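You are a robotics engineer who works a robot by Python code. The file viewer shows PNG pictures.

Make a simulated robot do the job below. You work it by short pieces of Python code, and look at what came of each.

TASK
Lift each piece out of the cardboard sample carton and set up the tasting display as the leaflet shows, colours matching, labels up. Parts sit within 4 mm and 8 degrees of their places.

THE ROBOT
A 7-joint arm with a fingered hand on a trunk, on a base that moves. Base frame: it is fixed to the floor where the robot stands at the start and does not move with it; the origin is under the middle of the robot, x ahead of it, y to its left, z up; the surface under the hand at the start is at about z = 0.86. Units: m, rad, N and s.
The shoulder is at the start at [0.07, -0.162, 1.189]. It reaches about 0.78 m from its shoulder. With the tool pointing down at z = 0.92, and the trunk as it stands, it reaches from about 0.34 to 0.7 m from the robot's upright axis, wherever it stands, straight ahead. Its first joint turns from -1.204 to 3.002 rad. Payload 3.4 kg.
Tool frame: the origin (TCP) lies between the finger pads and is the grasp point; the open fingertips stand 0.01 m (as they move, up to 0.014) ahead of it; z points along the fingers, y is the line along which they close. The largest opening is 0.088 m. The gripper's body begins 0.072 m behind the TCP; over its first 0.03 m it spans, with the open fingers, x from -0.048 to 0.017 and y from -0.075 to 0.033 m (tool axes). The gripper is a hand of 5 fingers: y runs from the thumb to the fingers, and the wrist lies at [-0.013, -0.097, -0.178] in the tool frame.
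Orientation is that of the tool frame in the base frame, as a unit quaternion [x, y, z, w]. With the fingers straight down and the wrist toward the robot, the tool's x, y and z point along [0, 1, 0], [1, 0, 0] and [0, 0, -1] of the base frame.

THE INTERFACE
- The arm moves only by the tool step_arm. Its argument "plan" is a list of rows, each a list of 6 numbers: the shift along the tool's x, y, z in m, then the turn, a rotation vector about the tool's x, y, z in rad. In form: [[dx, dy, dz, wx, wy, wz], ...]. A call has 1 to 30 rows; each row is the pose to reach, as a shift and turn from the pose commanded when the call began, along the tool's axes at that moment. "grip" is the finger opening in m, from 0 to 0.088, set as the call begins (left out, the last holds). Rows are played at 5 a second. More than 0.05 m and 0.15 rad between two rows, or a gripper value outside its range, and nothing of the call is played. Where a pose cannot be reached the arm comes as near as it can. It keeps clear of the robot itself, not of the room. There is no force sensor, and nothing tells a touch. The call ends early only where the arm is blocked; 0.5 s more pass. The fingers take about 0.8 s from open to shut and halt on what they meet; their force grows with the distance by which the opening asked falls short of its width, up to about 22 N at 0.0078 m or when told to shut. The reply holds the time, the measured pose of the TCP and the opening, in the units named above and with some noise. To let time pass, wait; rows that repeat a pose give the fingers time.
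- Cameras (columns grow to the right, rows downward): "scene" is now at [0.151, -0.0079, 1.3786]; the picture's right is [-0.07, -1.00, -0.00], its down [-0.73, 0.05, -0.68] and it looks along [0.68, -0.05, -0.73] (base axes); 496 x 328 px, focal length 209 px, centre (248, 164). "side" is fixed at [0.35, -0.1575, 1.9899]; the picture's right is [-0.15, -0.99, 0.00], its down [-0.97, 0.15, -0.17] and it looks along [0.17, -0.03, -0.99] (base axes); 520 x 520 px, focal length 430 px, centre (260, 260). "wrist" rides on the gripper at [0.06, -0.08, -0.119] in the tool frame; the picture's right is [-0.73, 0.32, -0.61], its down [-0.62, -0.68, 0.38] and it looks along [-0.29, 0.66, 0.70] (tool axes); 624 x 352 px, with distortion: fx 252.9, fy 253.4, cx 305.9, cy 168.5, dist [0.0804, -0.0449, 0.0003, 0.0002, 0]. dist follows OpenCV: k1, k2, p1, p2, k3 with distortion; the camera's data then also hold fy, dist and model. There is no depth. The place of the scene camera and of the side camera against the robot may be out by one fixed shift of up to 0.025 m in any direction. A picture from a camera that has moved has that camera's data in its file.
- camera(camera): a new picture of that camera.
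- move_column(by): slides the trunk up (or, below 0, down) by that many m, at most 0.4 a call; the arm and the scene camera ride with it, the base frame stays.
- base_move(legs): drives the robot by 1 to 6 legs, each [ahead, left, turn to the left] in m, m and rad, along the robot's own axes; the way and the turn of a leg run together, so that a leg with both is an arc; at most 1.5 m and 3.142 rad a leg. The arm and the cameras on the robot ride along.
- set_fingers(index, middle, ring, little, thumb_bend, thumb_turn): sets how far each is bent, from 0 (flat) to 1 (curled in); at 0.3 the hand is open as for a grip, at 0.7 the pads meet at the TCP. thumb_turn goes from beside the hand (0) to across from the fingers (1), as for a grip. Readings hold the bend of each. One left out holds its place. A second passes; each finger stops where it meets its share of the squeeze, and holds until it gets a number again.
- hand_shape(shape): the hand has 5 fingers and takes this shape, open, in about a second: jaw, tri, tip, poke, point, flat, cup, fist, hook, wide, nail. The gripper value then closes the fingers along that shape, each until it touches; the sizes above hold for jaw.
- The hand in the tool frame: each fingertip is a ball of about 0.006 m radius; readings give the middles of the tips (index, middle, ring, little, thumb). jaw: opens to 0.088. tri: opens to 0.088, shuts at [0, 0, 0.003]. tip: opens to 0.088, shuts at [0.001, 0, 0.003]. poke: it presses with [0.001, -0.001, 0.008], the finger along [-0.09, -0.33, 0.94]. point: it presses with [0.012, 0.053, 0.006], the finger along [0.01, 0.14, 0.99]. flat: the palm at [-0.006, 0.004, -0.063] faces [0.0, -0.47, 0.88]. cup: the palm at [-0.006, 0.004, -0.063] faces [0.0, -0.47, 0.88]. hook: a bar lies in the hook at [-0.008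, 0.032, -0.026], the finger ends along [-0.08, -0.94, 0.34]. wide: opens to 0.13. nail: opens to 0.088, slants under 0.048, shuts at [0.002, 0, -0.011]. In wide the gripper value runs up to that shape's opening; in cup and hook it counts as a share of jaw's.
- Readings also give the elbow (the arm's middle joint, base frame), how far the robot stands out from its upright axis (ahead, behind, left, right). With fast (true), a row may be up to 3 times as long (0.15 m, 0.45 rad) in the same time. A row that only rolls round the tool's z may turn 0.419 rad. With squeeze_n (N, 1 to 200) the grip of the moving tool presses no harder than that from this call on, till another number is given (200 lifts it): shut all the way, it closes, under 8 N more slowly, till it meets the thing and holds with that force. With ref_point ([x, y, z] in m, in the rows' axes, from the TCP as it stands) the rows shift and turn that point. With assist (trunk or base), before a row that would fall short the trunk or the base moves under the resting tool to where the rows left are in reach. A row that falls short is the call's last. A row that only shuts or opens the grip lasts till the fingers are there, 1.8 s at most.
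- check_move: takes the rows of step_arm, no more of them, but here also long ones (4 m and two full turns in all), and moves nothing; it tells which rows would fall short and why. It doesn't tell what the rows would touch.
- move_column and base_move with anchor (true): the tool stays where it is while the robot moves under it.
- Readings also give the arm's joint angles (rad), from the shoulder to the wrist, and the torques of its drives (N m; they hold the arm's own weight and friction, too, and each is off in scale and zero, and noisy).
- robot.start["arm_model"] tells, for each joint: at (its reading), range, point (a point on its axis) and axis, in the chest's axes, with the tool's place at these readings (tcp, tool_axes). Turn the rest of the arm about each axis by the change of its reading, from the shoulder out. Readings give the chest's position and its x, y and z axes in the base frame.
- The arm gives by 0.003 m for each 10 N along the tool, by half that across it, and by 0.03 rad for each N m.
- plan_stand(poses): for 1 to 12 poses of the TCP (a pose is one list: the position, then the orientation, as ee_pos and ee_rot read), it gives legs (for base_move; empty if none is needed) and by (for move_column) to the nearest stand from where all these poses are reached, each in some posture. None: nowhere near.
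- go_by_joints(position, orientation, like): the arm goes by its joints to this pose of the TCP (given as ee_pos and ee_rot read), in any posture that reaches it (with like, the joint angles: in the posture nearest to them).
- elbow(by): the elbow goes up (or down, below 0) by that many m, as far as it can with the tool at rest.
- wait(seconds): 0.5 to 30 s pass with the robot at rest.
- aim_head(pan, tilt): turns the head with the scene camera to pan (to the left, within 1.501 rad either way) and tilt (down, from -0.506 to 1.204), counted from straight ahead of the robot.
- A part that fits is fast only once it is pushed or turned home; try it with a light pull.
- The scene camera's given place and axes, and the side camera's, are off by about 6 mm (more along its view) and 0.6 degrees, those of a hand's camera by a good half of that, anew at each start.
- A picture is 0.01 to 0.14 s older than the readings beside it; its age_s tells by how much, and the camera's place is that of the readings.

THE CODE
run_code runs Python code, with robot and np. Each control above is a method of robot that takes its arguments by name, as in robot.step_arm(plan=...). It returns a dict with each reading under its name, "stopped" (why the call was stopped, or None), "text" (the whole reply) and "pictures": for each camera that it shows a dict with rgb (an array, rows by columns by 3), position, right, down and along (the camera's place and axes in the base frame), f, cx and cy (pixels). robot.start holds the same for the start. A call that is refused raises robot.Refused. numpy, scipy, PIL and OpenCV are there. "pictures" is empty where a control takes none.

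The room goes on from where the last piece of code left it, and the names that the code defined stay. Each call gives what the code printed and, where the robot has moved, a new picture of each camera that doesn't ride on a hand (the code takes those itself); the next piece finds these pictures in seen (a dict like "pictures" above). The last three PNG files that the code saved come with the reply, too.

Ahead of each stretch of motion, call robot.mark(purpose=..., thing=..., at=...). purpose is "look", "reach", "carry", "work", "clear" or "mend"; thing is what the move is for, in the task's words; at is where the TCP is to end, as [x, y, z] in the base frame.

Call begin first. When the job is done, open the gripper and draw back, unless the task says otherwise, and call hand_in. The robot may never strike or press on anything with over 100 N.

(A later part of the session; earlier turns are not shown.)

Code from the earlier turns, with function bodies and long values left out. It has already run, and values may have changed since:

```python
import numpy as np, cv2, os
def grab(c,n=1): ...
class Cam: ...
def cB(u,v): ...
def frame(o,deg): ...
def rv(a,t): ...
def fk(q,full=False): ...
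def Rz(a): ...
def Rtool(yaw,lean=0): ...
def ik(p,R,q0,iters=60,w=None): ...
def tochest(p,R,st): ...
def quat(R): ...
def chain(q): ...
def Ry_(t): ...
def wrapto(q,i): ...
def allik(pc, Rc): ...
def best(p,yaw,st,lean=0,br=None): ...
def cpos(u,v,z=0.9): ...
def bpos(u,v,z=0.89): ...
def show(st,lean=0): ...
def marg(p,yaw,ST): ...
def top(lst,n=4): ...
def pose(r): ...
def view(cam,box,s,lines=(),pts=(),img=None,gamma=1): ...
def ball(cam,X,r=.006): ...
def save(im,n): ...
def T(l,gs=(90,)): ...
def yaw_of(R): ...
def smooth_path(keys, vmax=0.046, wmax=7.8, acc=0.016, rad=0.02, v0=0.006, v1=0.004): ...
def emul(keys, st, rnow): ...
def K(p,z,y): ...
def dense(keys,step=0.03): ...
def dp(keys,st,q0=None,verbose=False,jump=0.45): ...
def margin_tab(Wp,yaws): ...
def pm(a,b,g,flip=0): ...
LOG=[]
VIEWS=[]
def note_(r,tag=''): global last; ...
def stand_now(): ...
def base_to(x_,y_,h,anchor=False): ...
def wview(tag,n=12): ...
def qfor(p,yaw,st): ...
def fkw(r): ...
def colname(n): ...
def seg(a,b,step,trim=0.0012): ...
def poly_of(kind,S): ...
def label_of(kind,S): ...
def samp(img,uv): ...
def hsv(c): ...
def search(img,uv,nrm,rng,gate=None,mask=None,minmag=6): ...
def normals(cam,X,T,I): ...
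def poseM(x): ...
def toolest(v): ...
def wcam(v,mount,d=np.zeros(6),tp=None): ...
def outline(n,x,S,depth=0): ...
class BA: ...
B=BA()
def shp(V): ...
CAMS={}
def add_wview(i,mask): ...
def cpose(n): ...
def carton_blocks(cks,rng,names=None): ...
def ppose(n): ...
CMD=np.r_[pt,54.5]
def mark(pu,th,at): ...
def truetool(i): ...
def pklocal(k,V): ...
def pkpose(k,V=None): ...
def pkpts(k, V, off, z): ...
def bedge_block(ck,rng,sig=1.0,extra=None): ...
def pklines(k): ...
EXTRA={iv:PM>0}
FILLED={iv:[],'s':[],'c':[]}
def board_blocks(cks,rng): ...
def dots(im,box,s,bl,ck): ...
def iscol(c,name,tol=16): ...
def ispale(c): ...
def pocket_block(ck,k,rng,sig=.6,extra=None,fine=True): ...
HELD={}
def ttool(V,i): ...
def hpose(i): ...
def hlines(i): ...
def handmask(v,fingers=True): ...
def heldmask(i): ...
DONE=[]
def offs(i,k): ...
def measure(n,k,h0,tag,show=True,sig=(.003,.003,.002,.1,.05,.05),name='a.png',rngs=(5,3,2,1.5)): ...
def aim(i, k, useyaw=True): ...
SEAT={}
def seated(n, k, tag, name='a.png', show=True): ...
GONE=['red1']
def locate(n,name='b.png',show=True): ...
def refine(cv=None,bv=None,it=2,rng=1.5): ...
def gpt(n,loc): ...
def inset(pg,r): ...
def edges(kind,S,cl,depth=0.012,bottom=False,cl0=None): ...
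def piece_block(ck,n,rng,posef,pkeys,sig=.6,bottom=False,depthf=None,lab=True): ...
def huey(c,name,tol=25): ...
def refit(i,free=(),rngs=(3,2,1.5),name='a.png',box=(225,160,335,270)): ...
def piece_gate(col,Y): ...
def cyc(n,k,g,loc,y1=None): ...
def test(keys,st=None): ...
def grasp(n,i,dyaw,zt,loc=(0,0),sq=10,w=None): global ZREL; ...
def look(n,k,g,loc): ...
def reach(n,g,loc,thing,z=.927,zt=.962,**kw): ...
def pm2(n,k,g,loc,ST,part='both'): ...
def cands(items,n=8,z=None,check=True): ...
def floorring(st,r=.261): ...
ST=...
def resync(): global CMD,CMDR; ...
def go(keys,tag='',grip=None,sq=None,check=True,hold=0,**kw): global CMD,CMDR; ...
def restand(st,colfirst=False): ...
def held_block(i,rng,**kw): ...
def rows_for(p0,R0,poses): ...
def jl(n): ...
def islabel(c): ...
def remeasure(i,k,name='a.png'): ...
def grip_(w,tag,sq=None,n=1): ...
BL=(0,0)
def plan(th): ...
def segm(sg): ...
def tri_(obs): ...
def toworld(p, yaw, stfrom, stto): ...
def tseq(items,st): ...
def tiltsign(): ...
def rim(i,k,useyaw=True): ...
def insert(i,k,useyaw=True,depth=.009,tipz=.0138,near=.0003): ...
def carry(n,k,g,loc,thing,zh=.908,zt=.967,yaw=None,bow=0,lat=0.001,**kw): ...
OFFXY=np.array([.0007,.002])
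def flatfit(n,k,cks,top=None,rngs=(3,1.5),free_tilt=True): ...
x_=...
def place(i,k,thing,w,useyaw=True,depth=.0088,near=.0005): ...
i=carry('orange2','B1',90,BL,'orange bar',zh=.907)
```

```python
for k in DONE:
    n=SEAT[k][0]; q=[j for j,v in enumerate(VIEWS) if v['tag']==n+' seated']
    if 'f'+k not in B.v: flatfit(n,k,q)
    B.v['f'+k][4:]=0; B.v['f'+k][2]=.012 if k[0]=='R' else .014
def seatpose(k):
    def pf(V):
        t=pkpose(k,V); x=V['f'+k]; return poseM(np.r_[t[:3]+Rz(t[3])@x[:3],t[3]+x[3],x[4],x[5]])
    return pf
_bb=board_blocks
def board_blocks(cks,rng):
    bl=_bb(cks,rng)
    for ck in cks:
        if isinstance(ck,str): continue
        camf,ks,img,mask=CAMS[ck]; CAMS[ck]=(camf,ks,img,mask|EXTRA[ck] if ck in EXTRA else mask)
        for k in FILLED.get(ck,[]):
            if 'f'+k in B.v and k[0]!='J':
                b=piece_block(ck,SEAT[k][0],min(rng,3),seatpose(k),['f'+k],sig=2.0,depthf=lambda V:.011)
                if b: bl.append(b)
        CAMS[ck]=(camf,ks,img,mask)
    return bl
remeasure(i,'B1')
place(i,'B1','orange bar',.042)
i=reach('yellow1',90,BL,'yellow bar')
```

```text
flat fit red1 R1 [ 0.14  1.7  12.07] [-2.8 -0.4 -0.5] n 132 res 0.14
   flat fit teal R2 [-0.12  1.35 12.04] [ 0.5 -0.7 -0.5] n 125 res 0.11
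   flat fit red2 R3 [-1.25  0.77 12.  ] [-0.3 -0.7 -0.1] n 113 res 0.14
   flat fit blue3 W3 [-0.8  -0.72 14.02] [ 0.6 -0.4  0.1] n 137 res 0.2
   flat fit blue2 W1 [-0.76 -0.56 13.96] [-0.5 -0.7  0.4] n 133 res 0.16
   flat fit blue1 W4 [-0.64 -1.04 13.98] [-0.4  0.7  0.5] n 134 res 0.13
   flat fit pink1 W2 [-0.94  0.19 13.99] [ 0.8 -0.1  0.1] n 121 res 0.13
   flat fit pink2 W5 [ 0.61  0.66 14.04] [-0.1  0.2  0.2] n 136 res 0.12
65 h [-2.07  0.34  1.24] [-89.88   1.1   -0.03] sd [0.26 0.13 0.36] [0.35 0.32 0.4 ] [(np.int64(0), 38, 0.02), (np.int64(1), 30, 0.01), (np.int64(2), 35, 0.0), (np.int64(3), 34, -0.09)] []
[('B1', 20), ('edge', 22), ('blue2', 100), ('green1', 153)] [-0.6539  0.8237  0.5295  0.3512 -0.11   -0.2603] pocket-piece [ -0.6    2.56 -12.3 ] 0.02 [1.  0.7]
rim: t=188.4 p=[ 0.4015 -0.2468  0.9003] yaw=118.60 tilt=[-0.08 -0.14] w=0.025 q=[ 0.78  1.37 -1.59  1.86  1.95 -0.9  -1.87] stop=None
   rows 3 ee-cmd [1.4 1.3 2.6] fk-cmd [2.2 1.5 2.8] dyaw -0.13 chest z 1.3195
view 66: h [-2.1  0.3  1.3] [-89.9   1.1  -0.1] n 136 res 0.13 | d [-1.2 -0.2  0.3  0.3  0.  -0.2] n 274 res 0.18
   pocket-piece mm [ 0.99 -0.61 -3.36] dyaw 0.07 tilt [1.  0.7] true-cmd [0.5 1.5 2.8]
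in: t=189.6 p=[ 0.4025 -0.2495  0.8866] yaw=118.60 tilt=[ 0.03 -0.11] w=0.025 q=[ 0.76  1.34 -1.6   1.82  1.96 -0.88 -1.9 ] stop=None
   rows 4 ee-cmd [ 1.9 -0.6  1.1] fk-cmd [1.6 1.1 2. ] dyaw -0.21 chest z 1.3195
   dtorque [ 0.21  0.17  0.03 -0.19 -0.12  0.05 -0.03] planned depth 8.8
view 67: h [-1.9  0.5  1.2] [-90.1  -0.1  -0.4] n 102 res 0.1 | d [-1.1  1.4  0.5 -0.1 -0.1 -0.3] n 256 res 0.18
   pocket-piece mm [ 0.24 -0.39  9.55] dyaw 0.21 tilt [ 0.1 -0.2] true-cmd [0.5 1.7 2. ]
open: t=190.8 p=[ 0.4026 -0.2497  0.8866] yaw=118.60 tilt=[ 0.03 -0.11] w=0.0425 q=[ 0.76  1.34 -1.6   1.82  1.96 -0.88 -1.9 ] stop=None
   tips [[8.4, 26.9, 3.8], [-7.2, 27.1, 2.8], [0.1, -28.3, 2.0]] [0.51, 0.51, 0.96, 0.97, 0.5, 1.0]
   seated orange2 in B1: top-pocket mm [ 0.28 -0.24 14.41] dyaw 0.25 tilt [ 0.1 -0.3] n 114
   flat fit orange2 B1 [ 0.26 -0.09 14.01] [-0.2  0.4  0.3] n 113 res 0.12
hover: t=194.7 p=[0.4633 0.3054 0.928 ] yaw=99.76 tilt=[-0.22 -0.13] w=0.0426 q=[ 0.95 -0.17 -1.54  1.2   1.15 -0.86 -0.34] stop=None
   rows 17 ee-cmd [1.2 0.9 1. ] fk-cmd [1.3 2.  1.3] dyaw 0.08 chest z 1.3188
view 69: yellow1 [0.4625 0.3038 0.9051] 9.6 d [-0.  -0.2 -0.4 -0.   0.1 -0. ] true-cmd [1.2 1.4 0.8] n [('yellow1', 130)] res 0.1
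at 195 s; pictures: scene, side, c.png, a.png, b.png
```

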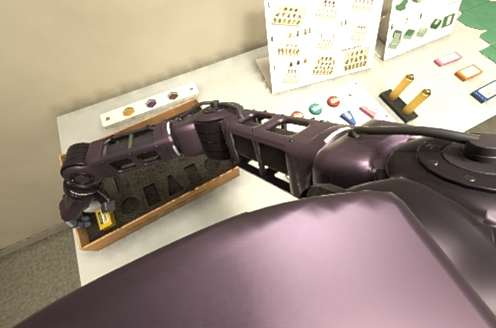

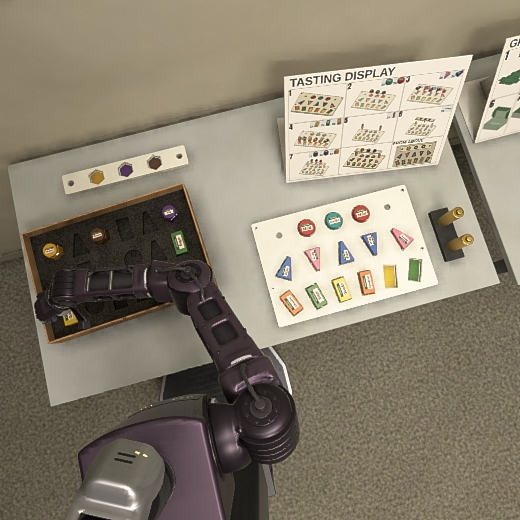

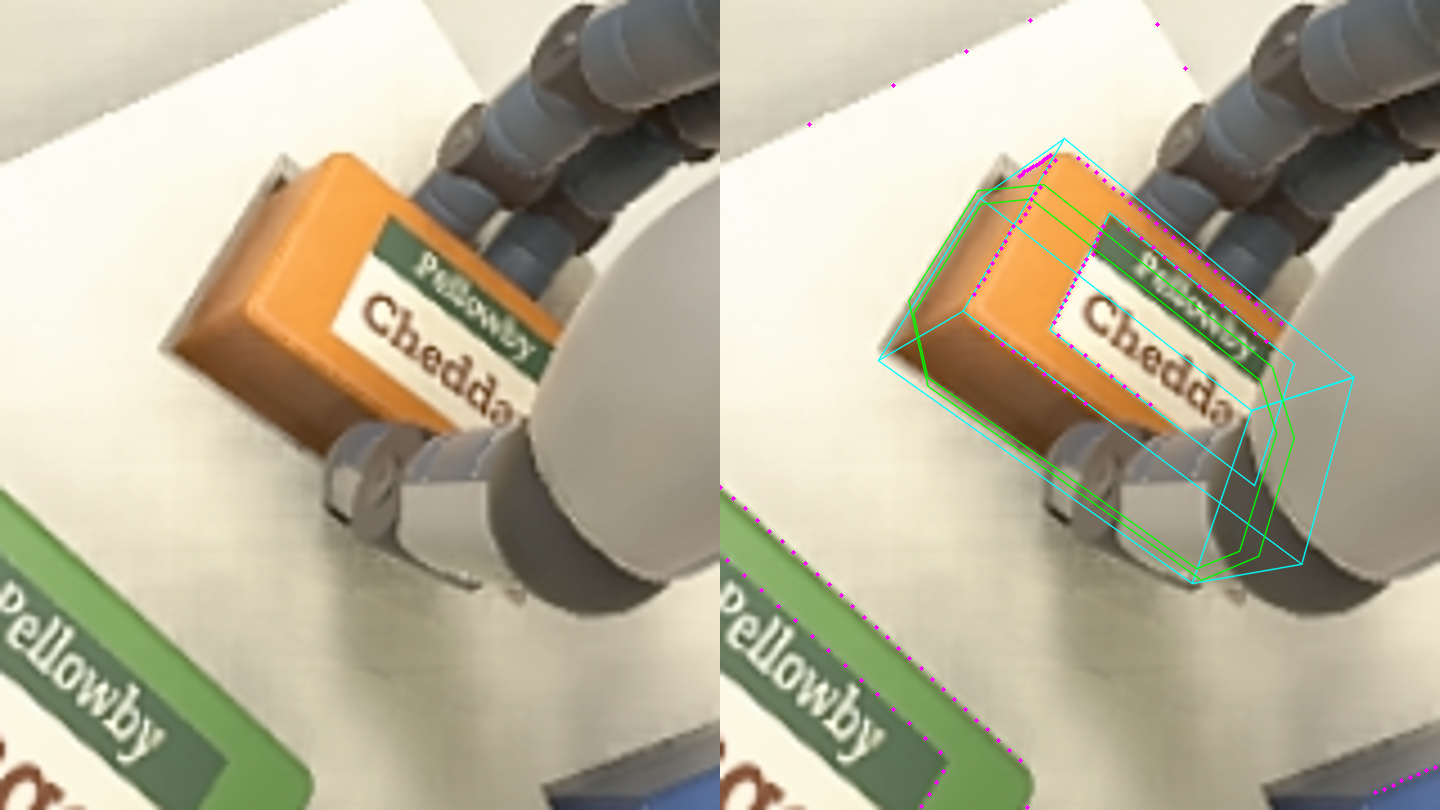

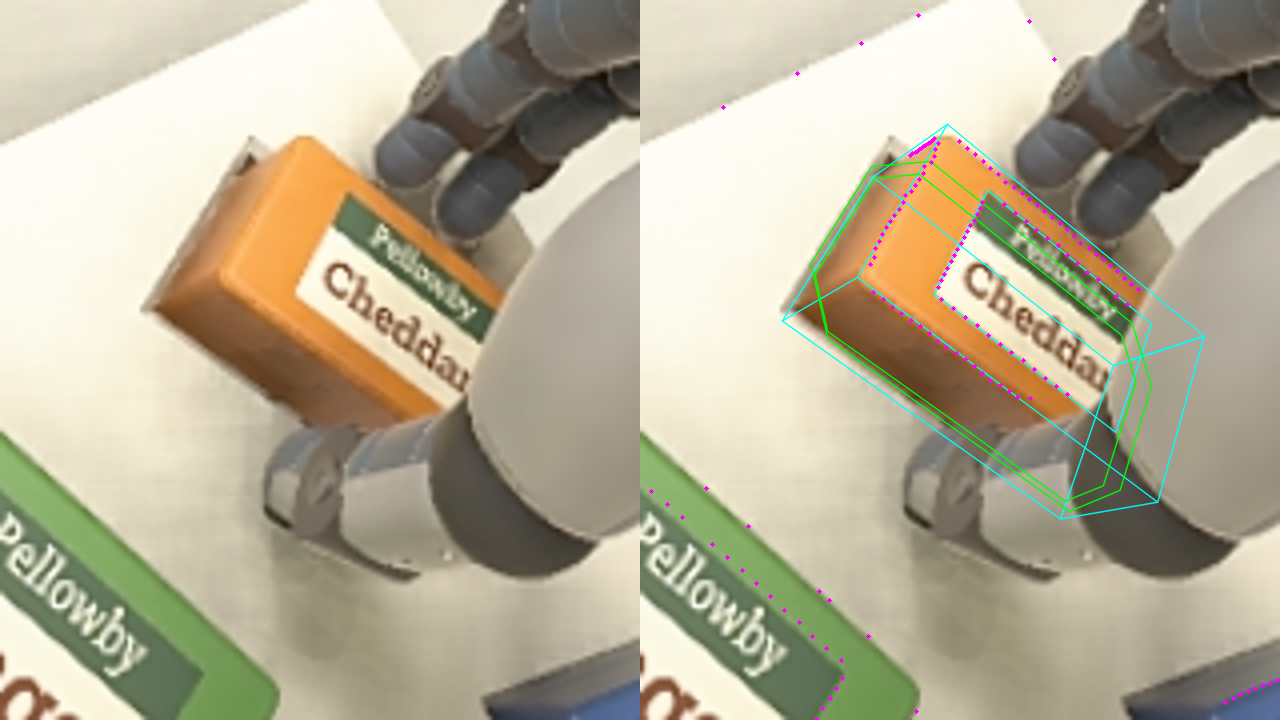

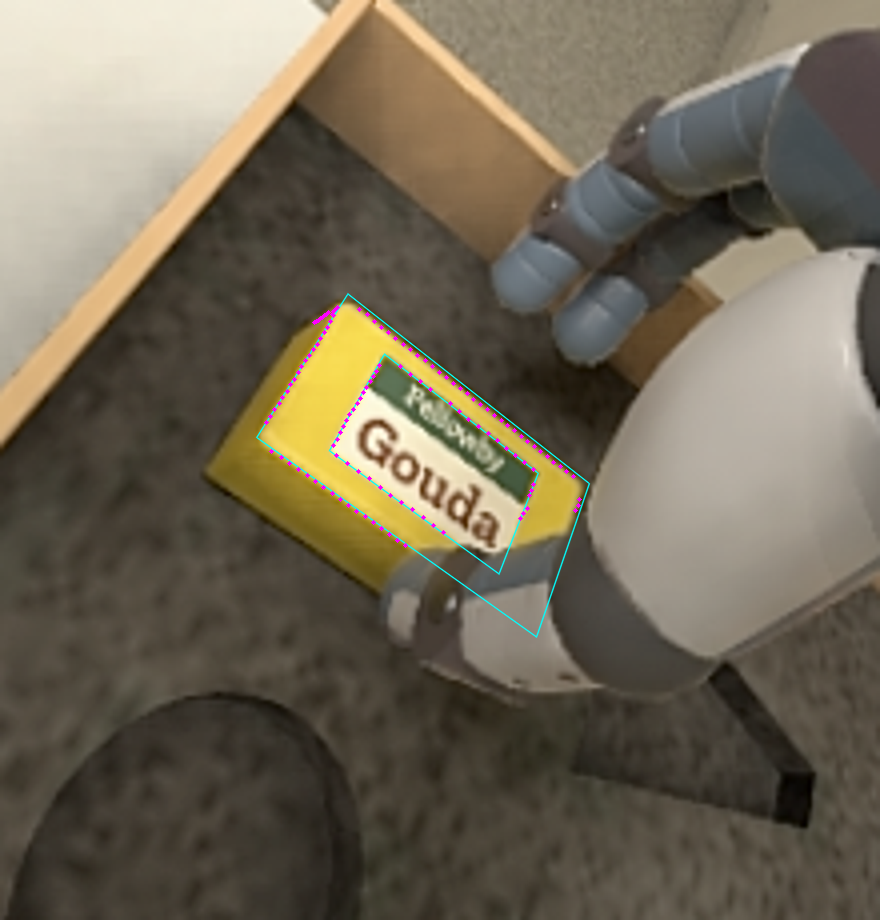

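```python
import inspect
print(CMD, i, stand_now())
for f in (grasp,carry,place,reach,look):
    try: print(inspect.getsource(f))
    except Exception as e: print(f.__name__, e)
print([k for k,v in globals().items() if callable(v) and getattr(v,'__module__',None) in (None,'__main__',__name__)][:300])
```

```text
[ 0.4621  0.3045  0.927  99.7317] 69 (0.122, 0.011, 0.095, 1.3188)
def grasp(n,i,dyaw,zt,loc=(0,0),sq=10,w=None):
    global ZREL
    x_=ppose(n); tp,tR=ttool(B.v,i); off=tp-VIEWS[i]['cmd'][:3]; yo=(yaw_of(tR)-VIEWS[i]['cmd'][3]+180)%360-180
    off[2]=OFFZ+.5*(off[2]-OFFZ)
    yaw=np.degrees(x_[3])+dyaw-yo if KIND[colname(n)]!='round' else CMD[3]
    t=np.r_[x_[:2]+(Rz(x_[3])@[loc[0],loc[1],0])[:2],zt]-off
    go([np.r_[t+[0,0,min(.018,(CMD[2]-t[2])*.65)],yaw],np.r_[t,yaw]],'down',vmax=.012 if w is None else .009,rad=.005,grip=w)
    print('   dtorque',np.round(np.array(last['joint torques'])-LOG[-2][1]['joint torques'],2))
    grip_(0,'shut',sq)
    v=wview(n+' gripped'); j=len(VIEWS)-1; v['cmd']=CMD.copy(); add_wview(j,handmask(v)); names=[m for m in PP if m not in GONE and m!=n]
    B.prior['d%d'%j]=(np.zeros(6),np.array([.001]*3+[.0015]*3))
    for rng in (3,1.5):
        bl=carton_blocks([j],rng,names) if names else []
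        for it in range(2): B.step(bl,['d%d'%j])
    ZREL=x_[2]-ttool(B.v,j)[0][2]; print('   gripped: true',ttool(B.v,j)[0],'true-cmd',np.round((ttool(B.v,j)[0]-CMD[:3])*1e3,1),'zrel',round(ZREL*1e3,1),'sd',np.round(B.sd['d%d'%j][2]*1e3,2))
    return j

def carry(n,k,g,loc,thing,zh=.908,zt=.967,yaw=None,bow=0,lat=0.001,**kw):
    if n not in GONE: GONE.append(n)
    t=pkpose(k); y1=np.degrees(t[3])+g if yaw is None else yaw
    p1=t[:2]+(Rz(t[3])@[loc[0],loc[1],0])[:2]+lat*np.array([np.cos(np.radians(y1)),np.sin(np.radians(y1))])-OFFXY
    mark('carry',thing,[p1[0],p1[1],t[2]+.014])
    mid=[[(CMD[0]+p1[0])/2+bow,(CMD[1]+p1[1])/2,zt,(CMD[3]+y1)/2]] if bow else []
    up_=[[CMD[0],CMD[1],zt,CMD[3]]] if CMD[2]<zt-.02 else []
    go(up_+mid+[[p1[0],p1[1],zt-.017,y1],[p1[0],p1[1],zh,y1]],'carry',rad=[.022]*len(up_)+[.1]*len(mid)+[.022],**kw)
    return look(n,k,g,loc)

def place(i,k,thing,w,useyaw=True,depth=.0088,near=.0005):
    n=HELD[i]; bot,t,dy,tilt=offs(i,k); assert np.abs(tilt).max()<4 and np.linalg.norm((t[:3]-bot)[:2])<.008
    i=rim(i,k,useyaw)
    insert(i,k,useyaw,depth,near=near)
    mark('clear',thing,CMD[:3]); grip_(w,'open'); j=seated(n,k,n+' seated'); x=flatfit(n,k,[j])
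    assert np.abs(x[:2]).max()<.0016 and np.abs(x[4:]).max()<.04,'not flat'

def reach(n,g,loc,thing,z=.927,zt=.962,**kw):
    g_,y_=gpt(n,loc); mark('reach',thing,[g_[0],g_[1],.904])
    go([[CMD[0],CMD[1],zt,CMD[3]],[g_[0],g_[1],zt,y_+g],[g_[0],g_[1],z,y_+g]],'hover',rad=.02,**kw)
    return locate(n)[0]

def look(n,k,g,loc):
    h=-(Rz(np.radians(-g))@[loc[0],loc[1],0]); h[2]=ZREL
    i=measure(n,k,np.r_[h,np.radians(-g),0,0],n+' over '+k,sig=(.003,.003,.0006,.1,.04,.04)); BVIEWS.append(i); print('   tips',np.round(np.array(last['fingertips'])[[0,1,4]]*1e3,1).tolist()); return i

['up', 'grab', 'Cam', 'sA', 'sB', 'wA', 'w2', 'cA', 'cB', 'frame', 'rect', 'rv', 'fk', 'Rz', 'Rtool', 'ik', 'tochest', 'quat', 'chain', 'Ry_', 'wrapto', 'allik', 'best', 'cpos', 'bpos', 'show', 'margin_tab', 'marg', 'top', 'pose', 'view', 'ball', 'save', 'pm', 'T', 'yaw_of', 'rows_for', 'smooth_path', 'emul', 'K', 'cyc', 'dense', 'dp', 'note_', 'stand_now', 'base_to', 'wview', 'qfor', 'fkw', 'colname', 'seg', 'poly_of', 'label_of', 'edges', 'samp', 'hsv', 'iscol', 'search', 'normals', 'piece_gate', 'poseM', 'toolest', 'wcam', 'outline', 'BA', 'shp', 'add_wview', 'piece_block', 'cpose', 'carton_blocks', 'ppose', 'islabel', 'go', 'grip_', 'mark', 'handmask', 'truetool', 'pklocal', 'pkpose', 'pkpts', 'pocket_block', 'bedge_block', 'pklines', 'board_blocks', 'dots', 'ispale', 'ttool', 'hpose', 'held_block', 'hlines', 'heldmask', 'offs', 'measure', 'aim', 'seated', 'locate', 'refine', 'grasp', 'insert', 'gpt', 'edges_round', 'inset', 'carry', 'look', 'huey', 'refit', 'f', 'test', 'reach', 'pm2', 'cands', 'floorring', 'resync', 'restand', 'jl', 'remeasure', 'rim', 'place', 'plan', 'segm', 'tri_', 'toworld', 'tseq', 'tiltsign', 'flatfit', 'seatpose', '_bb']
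at 195 s; pictures: none, as the robot has not moved
```

```python
j=grasp('yellow1',i,90,.904,BL)
print(last['opening'] if 'opening' in last else last.keys())
print(pkpose('B5'),pkpose('B6'),ppose('green2'))
```

```text
down: t=195.8 p=[0.462  0.3044 0.9023] yaw=99.76 tilt=[-0.22 -0.13] w=0.0426 q=[ 0.91 -0.18 -1.55  1.14  1.15 -0.82 -0.4 ] stop=None
   rows 3 ee-cmd [ 0.8  2.  -1.3] fk-cmd [-0.3  1.7 -0.1] dyaw 0.34 chest z 1.3188
   dtorque [ 0.53 -0.4  -0.2   0.19  0.03 -0.09  0.01]
shut: t=198.0 p=[0.462  0.3031 0.9033] yaw=99.76 tilt=[-0.22 -0.13] w=0.0249 q=[ 0.91 -0.17 -1.55  1.15  1.15 -0.82 -0.39] stop=None
   tips [[6.5, 18.0, 2.8], [-7.7, 18.7, 3.4], [-0.6, -20.2, 2.5]] [0.59, 0.59, 1.0, 1.0, 0.58, 1.0]
   gripped: true [0.4619 0.3031 0.9034] true-cmd [ 0.7  0.7 -0.2] zrel 1.7 sd 1.0
dict_keys(['stopped', 'text', 'time_s', 'ee_pos', 'ee_rot', 'gripper_width', 'shape', 'bend', 'fingertips', 'joint angles', 'joint torques', 'elbow', "joints allow a turn about the tool's z of", 'trunk travel left (down, up)', 'robot x, y, heading', 'stands out', 'chest position', 'chest axes', 'head pan, tilt', 'pictures'])
[ 0.4306 -0.5147  0.8744 -0.1317] [ 0.4377 -0.581   0.8744 -0.2878] [0.5968 0.0121 0.9051 0.1704]
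at 198 s; pictures: scene, side
```

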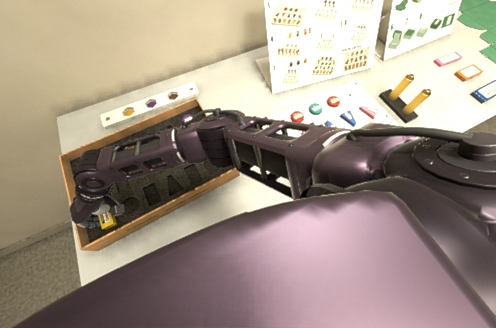

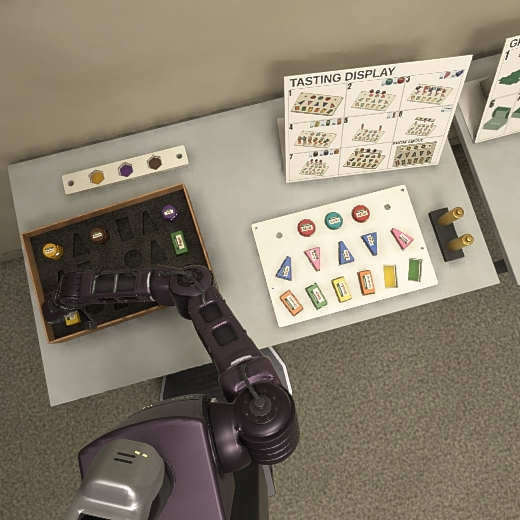

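```python
print(ST.shape, ST.min(0), ST.max(0))
print([ (t) for t,_ in LOG[-60:]])
```

```text
(35700, 4) [-0.08 -0.5  -0.4   1.12] [0.16 0.4  1.2  1.37]
['base', 'col', 'hover', 'down', 'shut', 'carry', 'in', 'open', 'hover', 'down', 'shut', 'wait', 'carry', 'rim', 'in', 'open', 'hover', 'down', 'shut', 'settle', 'col', 'draw in', 'base', 'down', 'in', 'open', 'hover', 'down', 'shut', 'settle', 'carry', 'in', 'open', 'up', 'base', 'hover', 'down', 'shut', 'settle', 'carry', 'rim', 'in', 'open', 'hover', 'down', 'shut', 'carry', 'rim', 'in', 'open', 'hover', 'down', 'shut', 'carry', 'rim', 'in', 'open', 'hover', 'down', 'shut']
at 198 s; pictures: none, as the robot has not moved
```

```python
mb=np.min([pm2('yellow1','B5',90,BL,ST,'place'),pm2('green2','B6',90,BL,ST,'both')],0)
P1=np.array([.552,-.684]);P2=np.array([.482,-.690]);H1=pkpose('H1')[:2];H2=pkpose('H2')[:2]
yaws=np.arange(-30,150,10)
def mp(p,zs): 
    A=np.array([np.min([marg([p[0],p[1],z],y,ST) for z in zs],0) for y in yaws]); return A.max(0),yaws[A.argmax(0)]
mm=[mp(p,(.945,.985)) for p in (P1,P2,H1,H2)]
mall=np.min([mb]+[m for m,_ in mm],0)
for k in np.argsort(-mall)[:10]: print(np.round(ST[k],3),round(mall[k],2),round(mb[k],2),[(round(m[k],2),y[k]) for m,y in mm])
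print()
for k in np.argsort(-mb)[:6]: print(np.round(ST[k],3),round(mall[k],2),round(mb[k],2),[(round(m[k],2),y[k]) for m,y in mm])
```

```text
[ 0.12 -0.1  -0.2   1.27] 0.25 0.25 [(np.float64(0.45), np.int64(-20)), (np.float64(0.34), np.int64(0)), (np.float64(0.68), np.int64(70)), (np.float64(0.52), np.int64(20))]
[ 0.1  -0.1  -0.1   1.27] 0.23 0.23 [(np.float64(0.41), np.int64(-20)), (np.float64(0.3), np.int64(10)), (np.float64(0.68), np.int64(60)), (np.float64(0.46), np.int64(10))]
[ 0.12 -0.1  -0.1   1.32] 0.23 0.23 [(np.float64(0.45), np.int64(-30)), (np.float64(0.25), np.int64(10)), (np.float64(0.68), np.int64(70)), (np.float64(0.5), np.int64(10))]
[ 0.12  -0.125 -0.2    1.22 ] 0.22 0.22 [(np.float64(0.36), np.int64(0)), (np.float64(0.28), np.int64(0)), (np.float64(0.66), np.int64(70)), (np.float64(0.51), np.int64(30))]
[ 0.1  -0.1  -0.2   1.22] 0.2 0.2 [(np.float64(0.41), np.int64(-20)), (np.float64(0.31), np.int64(-20)), (np.float64(0.69), np.int64(50)), (np.float64(0.55), np.int64(20))]
[ 0.12 -0.1  -0.2   1.22] 0.2 0.2 [(np.float64(0.37), np.int64(-10)), (np.float64(0.29), np.int64(-10)), (np.float64(0.66), np.int64(60)), (np.float64(0.51), np.int64(30))]
[ 0.12 -0.1  -0.1   1.27] 0.19 0.19 [(np.float64(0.38), np.int64(-20)), (np.float64(0.23), np.int64(20)), (np.float64(0.66), np.int64(70)), (np.float64(0.43), np.int64(10))]
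[ 0.14 -0.15 -0.1   1.32] 0.18 0.18 [(np.float64(0.36), np.int64(20)), (np.float64(0.22), np.int64(40)), (np.float64(0.69), np.int64(80)), (np.float64(0.48), np.int64(20))]
[ 0.1   -0.125 -0.1    1.27 ] 0.18 0.18 [(np.float64(0.4), np.int64(-20)), (np.float64(0.26), np.int64(20)), (np.float64(0.68), np.int64(70)), (np.float64(0.47), np.int64(30))]
[ 0.14 -0.15 -0.2   1.22] 0.18 0.18 [(np.float64(0.34), np.int64(30)), (np.float64(0.21), np.int64(20)), (np.float64(0.65), np.int64(80)), (np.float64(0.49), np.int64(40))]

[ 0.12 -0.1  -0.2   1.27] 0.25 0.25 [(np.float64(0.45), np.int64(-20)), (np.float64(0.34), np.int64(0)), (np.float64(0.68), np.int64(70)), (np.float64(0.52), np.int64(20))]
[ 0.1  -0.1  -0.1   1.27] 0.23 0.23 [(np.float64(0.41), np.int64(-20)), (np.float64(0.3), np.int64(10)), (np.float64(0.68), np.int64(60)), (np.float64(0.46), np.int64(10))]
[ 0.12 -0.1  -0.1   1.32] 0.23 0.23 [(np.float64(0.45), np.int64(-30)), (np.float64(0.25), np.int64(10)), (np.float64(0.68), np.int64(70)), (np.float64(0.5), np.int64(10))]
[ 0.12  -0.125 -0.2    1.22 ] 0.22 0.22 [(np.float64(0.36), np.int64(0)), (np.float64(0.28), np.int64(0)), (np.float64(0.66), np.int64(70)), (np.float64(0.51), np.int64(30))]
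[ 0.1  -0.1  -0.2   1.22] 0.2 0.2 [(np.float64(0.41), np.int64(-20)), (np.float64(0.31), np.int64(-20)), (np.float64(0.69), np.int64(50)), (np.float64(0.55), np.int64(20))]
[ 0.12 -0.1  -0.2   1.22] 0.2 0.2 [(np.float64(0.37), np.int64(-10)), (np.float64(0.29), np.int64(-10)), (np.float64(0.66), np.int64(60)), (np.float64(0.51), np.int64(30))]
at 198 s; pictures: none, as the robot has not moved
```

```python
S1=(0.12,-0.10,-0.1,1.3188)
ks=cyc('yellow1','B5',90,BL); print(test(ks[3:],S1))
ks=cyc('green2','B6',90,BL); print(test(ks,S1))
for p,y,h,y2 in ((P1,20,H1,60),(P2,20,H2,20),(P1,20,H2,20),(P2,20,H1,60)):
    print(test([K(p,1.0,y),K(p,.945,y),K(p,.99,y),K(h,.99,y2),K(h,.945,y2),K(h,1.0,y2)],S1))
t=pkpose('B5'); y1=np.degrees(t[3])+90
pw,yw=toworld(t[:2],y1,stand_now(),S1); print(pw,yw,OFFXY)
print(test([K(CMD[:2],.97,CMD[3]),K((CMD[:2]+pw)/2,.97,97),K(pw,.96,yw)]))
print(last['stands out'])
for t_,r_ in LOG[-42:-35]: print(t_,r_['ee_pos'],r_['robot x, y, heading'])
```

```text
every row is in reach
every row is in reach
every row is in reach
every row is in reach
every row is in reach
every row is in reach
[ 0.5071 -0.3356] 93.62859962622457 [0.0007 0.002 ]
every row is in reach
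[0.428, 0.261, 0.312, 0.261]
shut [0.6649, 0.0863, 0.9032] [0.0164, 0.0748, 0.598]
settle [0.6649, 0.0861, 0.903] [0.0164, 0.0748, 0.598]
col [0.6642, 0.0876, 1.001] [0.0164, 0.0748, 0.598]
draw in [0.5085, -0.0579, 0.9867] [0.0164, 0.0748, 0.598]
base [0.5212, -0.5562, 0.987] [0.124, -0.2419, 0.207]
down [0.5274, -0.5621, 0.906] [0.1241, -0.242, 0.207]
in [0.5245, -0.5598, 0.8898] [0.1241, -0.242, 0.207]
at 198 s; pictures: scene, side
```

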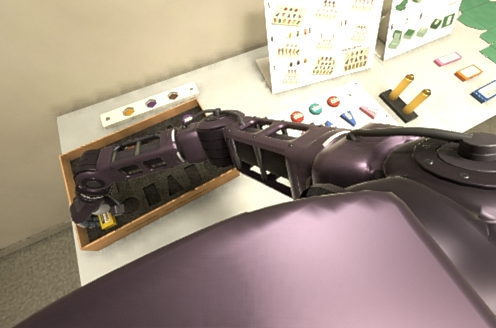

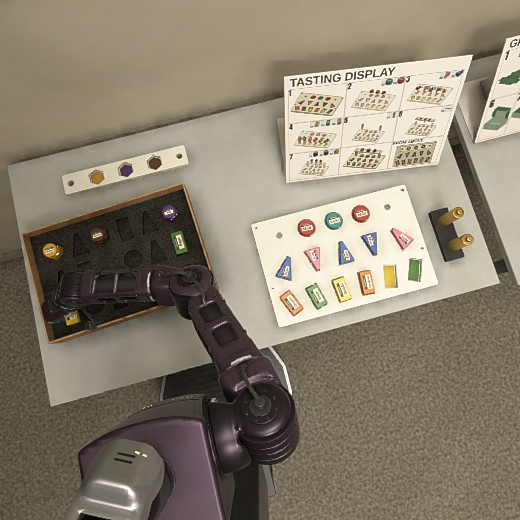

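```python
GONE.append('yellow1')
mark('carry','yellow bar',[t[0],t[1],.8884])
go([[CMD[0],CMD[1],.967,CMD[3]],[pw[0],pw[1],.958,yw]],'carry',rad=.022)
restand(S1)
print(CMD)
p1=t[:2]+.001*np.array([np.cos(np.radians(y1)),np.sin(np.radians(y1))])-OFFXY
go([[p1[0],p1[1],.93,y1],[p1[0],p1[1],.907,y1]],'down',rad=.015)
i=look('yellow1','B5',90,BL)
```

```text
carry: t=202.7 p=[ 0.5058 -0.3356  0.9601] yaw=93.44 tilt=[-0.12  0.23] w=0.026 q=[ 0.78  1.41 -1.29  1.48  2.22 -1.11 -1.82] stop=None
   rows 18 ee-cmd [-1.3  0.   2.1] fk-cmd [-0.8  2.3  3.1] dyaw 0.0 chest z 1.3192
base: t=204.4 p=[ 0.4292 -0.518   0.9596] yaw=82.43 tilt=[-0.1   0.24] w=0.0239 q=[ 0.78  1.41 -1.3   1.48  2.22 -1.11 -1.83] stop=None
  stand (0.1253, -0.105, -0.104, 1.3192)
[ 0.4291 -0.5175  0.9593 82.4845]
down: t=205.7 p=[ 0.4302 -0.515   0.9088] yaw=82.43 tilt=[-0.1   0.24] w=0.0239 q=[ 0.69  1.31 -1.31  1.35  2.24 -1.05 -1.93] stop=None
   rows 4 ee-cmd [0.2 0.7 1.8] fk-cmd [ 0.5 -0.2  1.4] dyaw 0.05 chest z 1.3185
view 71: h [-2.4 -1.2  1.9] [-90.    0.9   0.3] n 131 res 0.17 | d [ 0.3  2.1 -0.   1.7 -0.3 -0.2] n 663 res 0.19
   pocket-piece mm [ -0.51   1.   -12.32] dyaw -0.02 tilt [ 0.9 -0.1] true-cmd [0.6 2.5 1.8]
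   tips [[8.2, 17.9, 3.0], [-7.7, 18.7, 3.4], [0.2, -19.9, 3.0]]
at 206 s; pictures: scene, side, a.png
```

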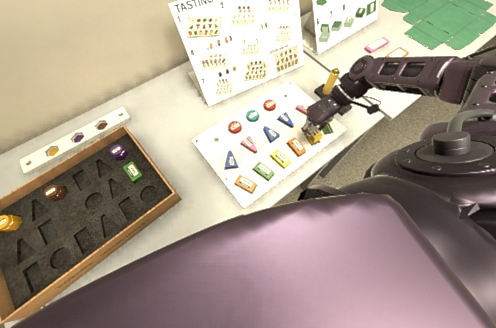

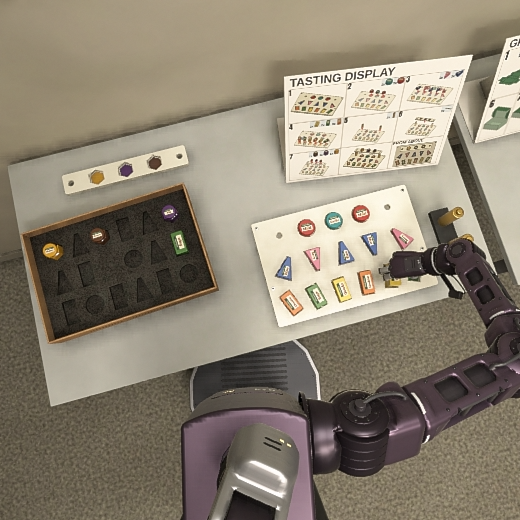

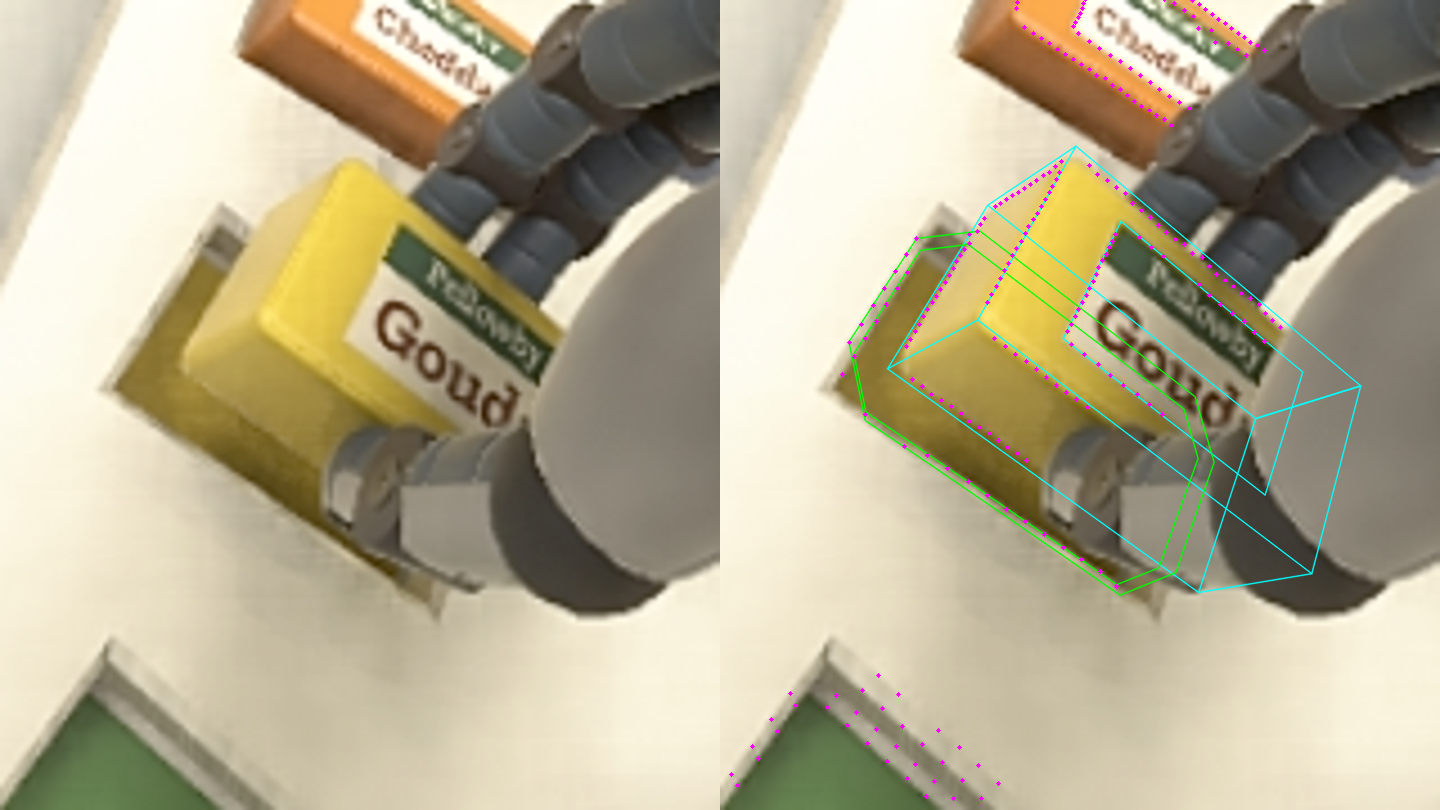

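```python
place(i,'B5','yellow bar',.042)
```

```text
rim: t=206.7 p=[ 0.43   -0.516   0.9003] yaw=82.43 tilt=[-0.1   0.24] w=0.0239 q=[ 0.68  1.29 -1.31  1.32  2.25 -1.04 -1.95] stop=None
   rows 3 ee-cmd [ 0.5 -1.3  2.6] fk-cmd [ 0.9 -0.6  1.6] dyaw 0.02 chest z 1.3185
view 72: h [-2.4 -1.2  1.8] [-89.8   1.    0.4] n 131 res 0.16 | d [ 0.8  2.4 -0.   0.7 -0.1 -0.7] n 684 res 0.21
   pocket-piece mm [-0.82  0.77 -3.1 ] dyaw -0.19 tilt [1.1 0. ] true-cmd [1.5 1.7 2. ]
in: t=207.5 p=[ 0.4297 -0.5146  0.8877] yaw=82.43 tilt=[-0.1   0.24] w=0.0248 q=[ 0.66  1.26 -1.31  1.29  2.25 -1.03 -1.97] stop=None
   rows 3 ee-cmd [ 1.5 -0.8  1.5] fk-cmd [1.1 0.1 0.6] dyaw 0.23 chest z 1.3185
   dtorque [ 0.08 -0.14 -0.34 -0.26 -0.1  -0.01  0.07] planned depth 8.4
view 73: h [-2.4 -1.   2. ] [-90.7   0.5   0.7] n 97 res 0.13 | d [ 0.5  1.6  0.5  0.5 -0.3 -0.5] n 616 res 0.21
   pocket-piece mm [0.12 0.16 8.53] dyaw 0.73 tilt [0.7 0.4] true-cmd [1.9 1.7 1.7]
open: t=208.8 p=[ 0.4297 -0.5145  0.8881] yaw=82.43 tilt=[-0.1   0.24] w=0.0418 q=[ 0.66  1.26 -1.31  1.29  2.25 -1.03 -1.97] stop=None
   tips [[7.7, 26.6, 3.7], [-7.2, 27.9, 2.6], [-0.1, -28.2, 2.8]] [0.51, 0.51, 0.96, 0.97, 0.51, 1.0]
   seated yellow1 in B5: top-pocket mm [-0.69 -1.9  16.62] dyaw 0.79 tilt [-0.6  0.9] n 108
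   flat fit yellow1 B5 [ 0.4  -0.25 14.04] [-0.2  0.7 -0.1] n 110 res 0.21
at 209 s; pictures: scene, side, c.png, a.png
```

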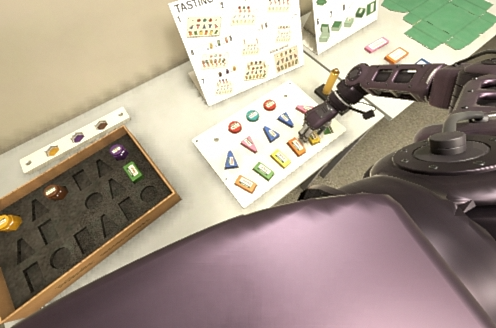

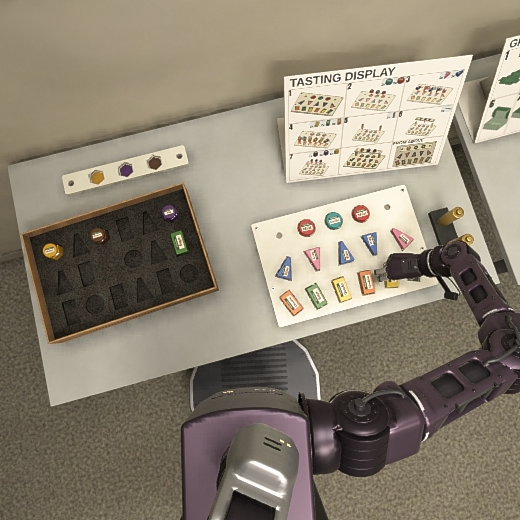

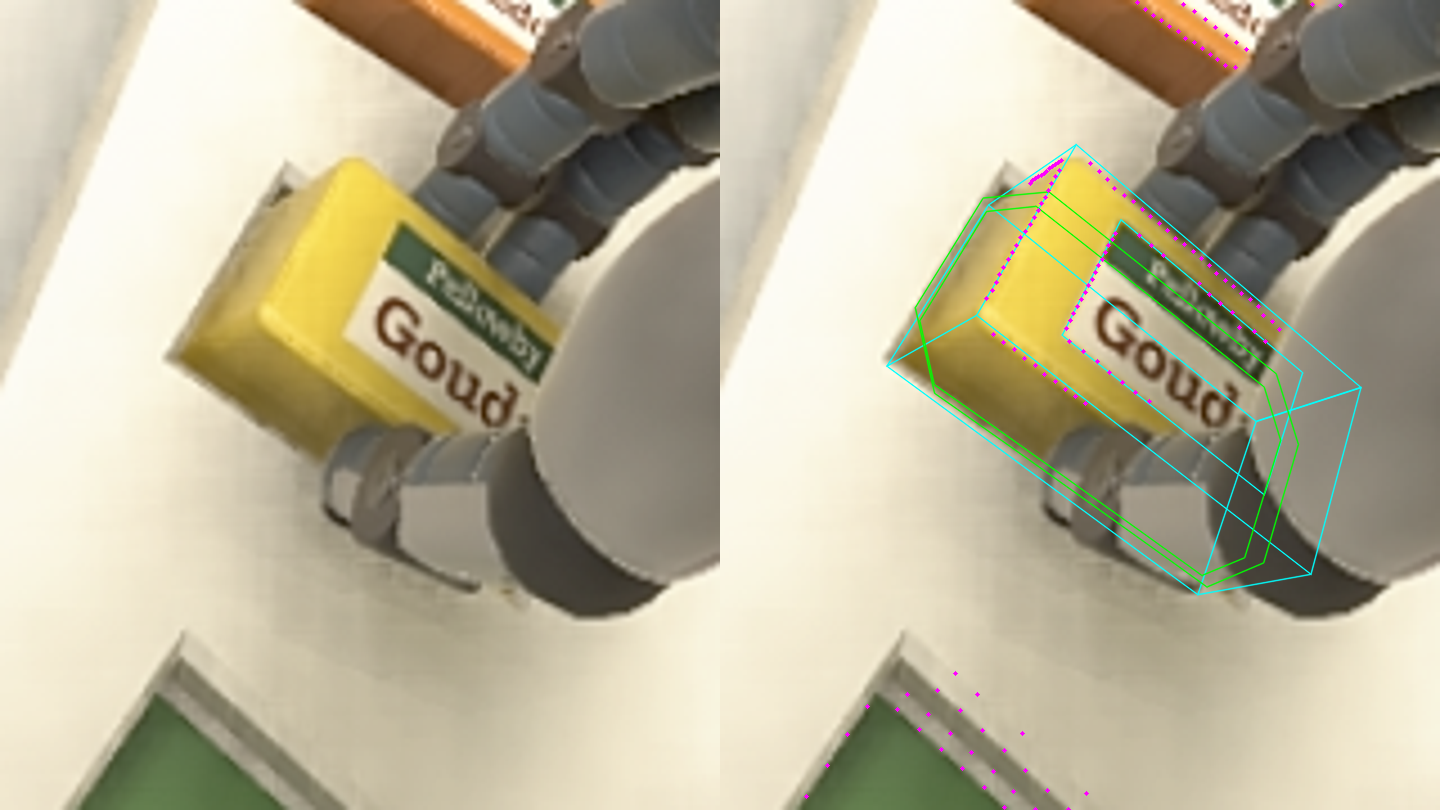

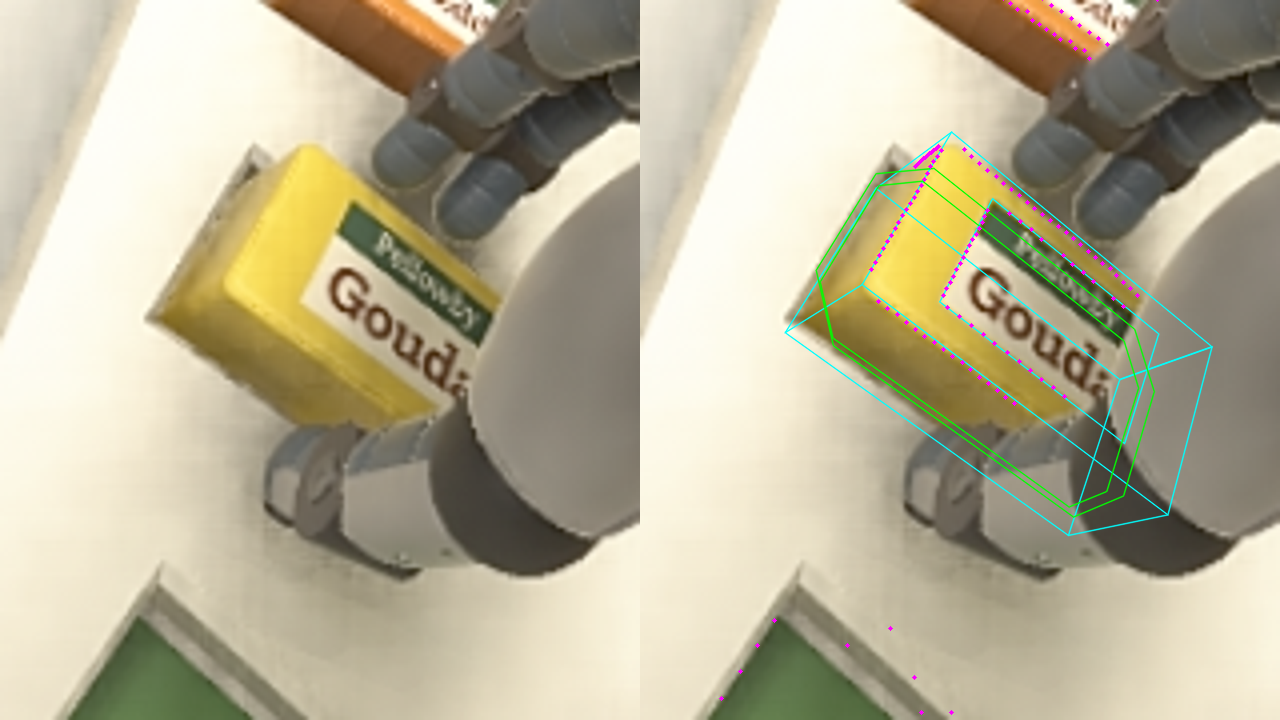

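```python
i=reach('green2',90,BL,'green bar',z=.935)
```

```text
hover: t=213.2 p=[0.5978 0.0121 0.9362] yaw=99.52 tilt=[-0.1  -0.24] w=0.0419 q=[ 1.05 -0.02 -1.42  0.99  1.59 -1.02 -1.02] stop=None
   rows 17 ee-cmd [ 1.  -0.   1.2] fk-cmd [-0.5  2.4 -0.4] dyaw -0.22 chest z 1.3186
view 75: green2 [0.5968 0.011  0.9051] 9.9 d [-0.7  0.4 -0.4 -0.1  0.1 -0. ] true-cmd [-0.3  1.7  0. ] n [('green2', 128)] res 0.11
at 213 s; pictures: scene, side, b.png
```

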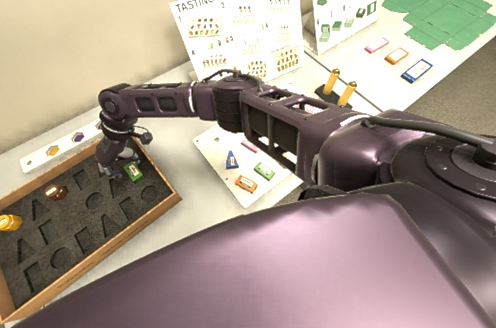

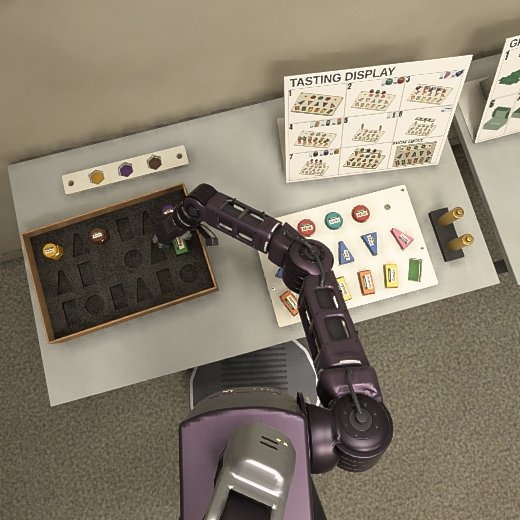

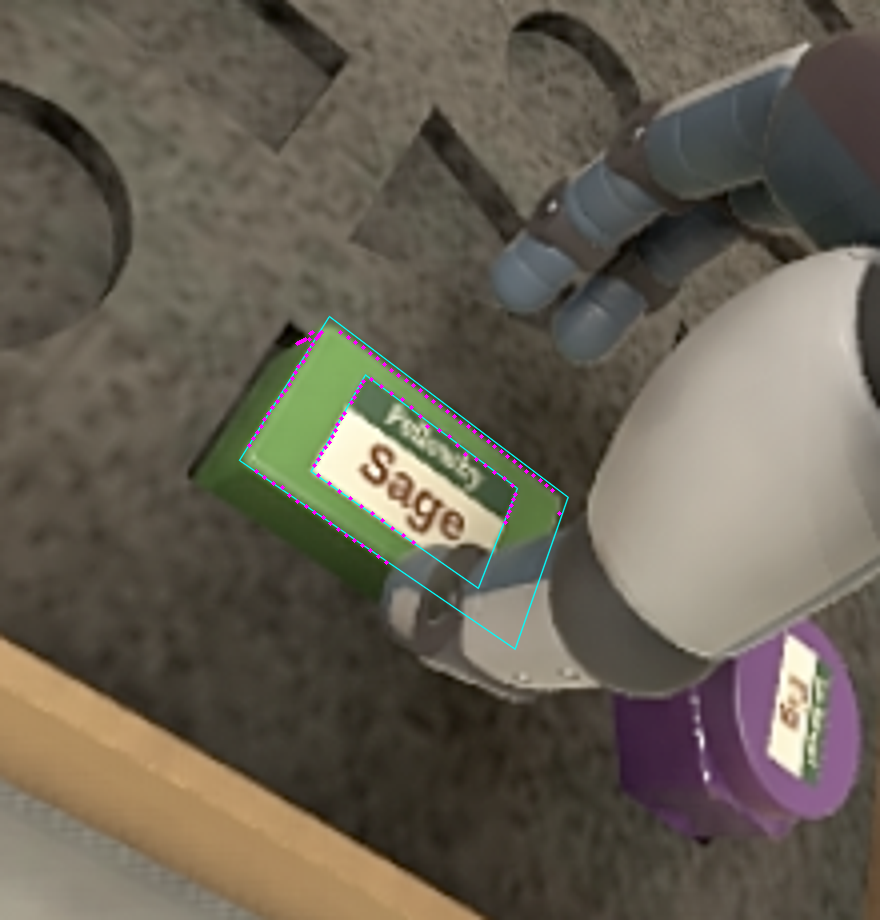

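```python
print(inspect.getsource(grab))
gS5=grab('side',12); gC5=grab('scene',12)
j=grasp('green2',i,90,.904,BL)
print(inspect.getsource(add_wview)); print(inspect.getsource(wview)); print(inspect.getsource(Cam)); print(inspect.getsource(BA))
```

```text
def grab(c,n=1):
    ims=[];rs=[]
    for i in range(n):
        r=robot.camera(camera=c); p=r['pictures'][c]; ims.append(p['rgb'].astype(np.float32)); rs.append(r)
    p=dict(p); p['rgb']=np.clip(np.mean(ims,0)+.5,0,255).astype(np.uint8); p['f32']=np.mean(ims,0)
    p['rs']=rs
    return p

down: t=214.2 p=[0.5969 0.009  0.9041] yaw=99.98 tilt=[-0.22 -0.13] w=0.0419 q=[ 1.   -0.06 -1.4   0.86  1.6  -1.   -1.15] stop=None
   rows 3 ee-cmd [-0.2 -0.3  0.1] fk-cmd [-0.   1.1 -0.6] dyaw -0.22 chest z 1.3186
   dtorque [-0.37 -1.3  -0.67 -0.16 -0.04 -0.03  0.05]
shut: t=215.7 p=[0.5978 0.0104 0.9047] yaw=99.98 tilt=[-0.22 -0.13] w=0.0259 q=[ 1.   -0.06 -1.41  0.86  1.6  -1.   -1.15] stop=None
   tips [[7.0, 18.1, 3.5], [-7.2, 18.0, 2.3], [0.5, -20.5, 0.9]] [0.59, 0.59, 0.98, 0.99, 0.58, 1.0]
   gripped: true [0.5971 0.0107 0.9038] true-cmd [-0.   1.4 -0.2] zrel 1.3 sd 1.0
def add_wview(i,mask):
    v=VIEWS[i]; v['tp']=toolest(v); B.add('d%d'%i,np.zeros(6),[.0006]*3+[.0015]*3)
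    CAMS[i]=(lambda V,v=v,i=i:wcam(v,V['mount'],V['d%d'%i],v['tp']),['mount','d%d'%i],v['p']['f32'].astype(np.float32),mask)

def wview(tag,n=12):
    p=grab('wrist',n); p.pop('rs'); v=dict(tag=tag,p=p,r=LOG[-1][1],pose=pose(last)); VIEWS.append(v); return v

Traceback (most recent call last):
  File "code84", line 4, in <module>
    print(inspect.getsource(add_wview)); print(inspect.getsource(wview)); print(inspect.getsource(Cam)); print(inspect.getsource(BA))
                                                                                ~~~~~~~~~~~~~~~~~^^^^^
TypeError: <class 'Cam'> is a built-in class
at 216 s; pictures: scene, side
```

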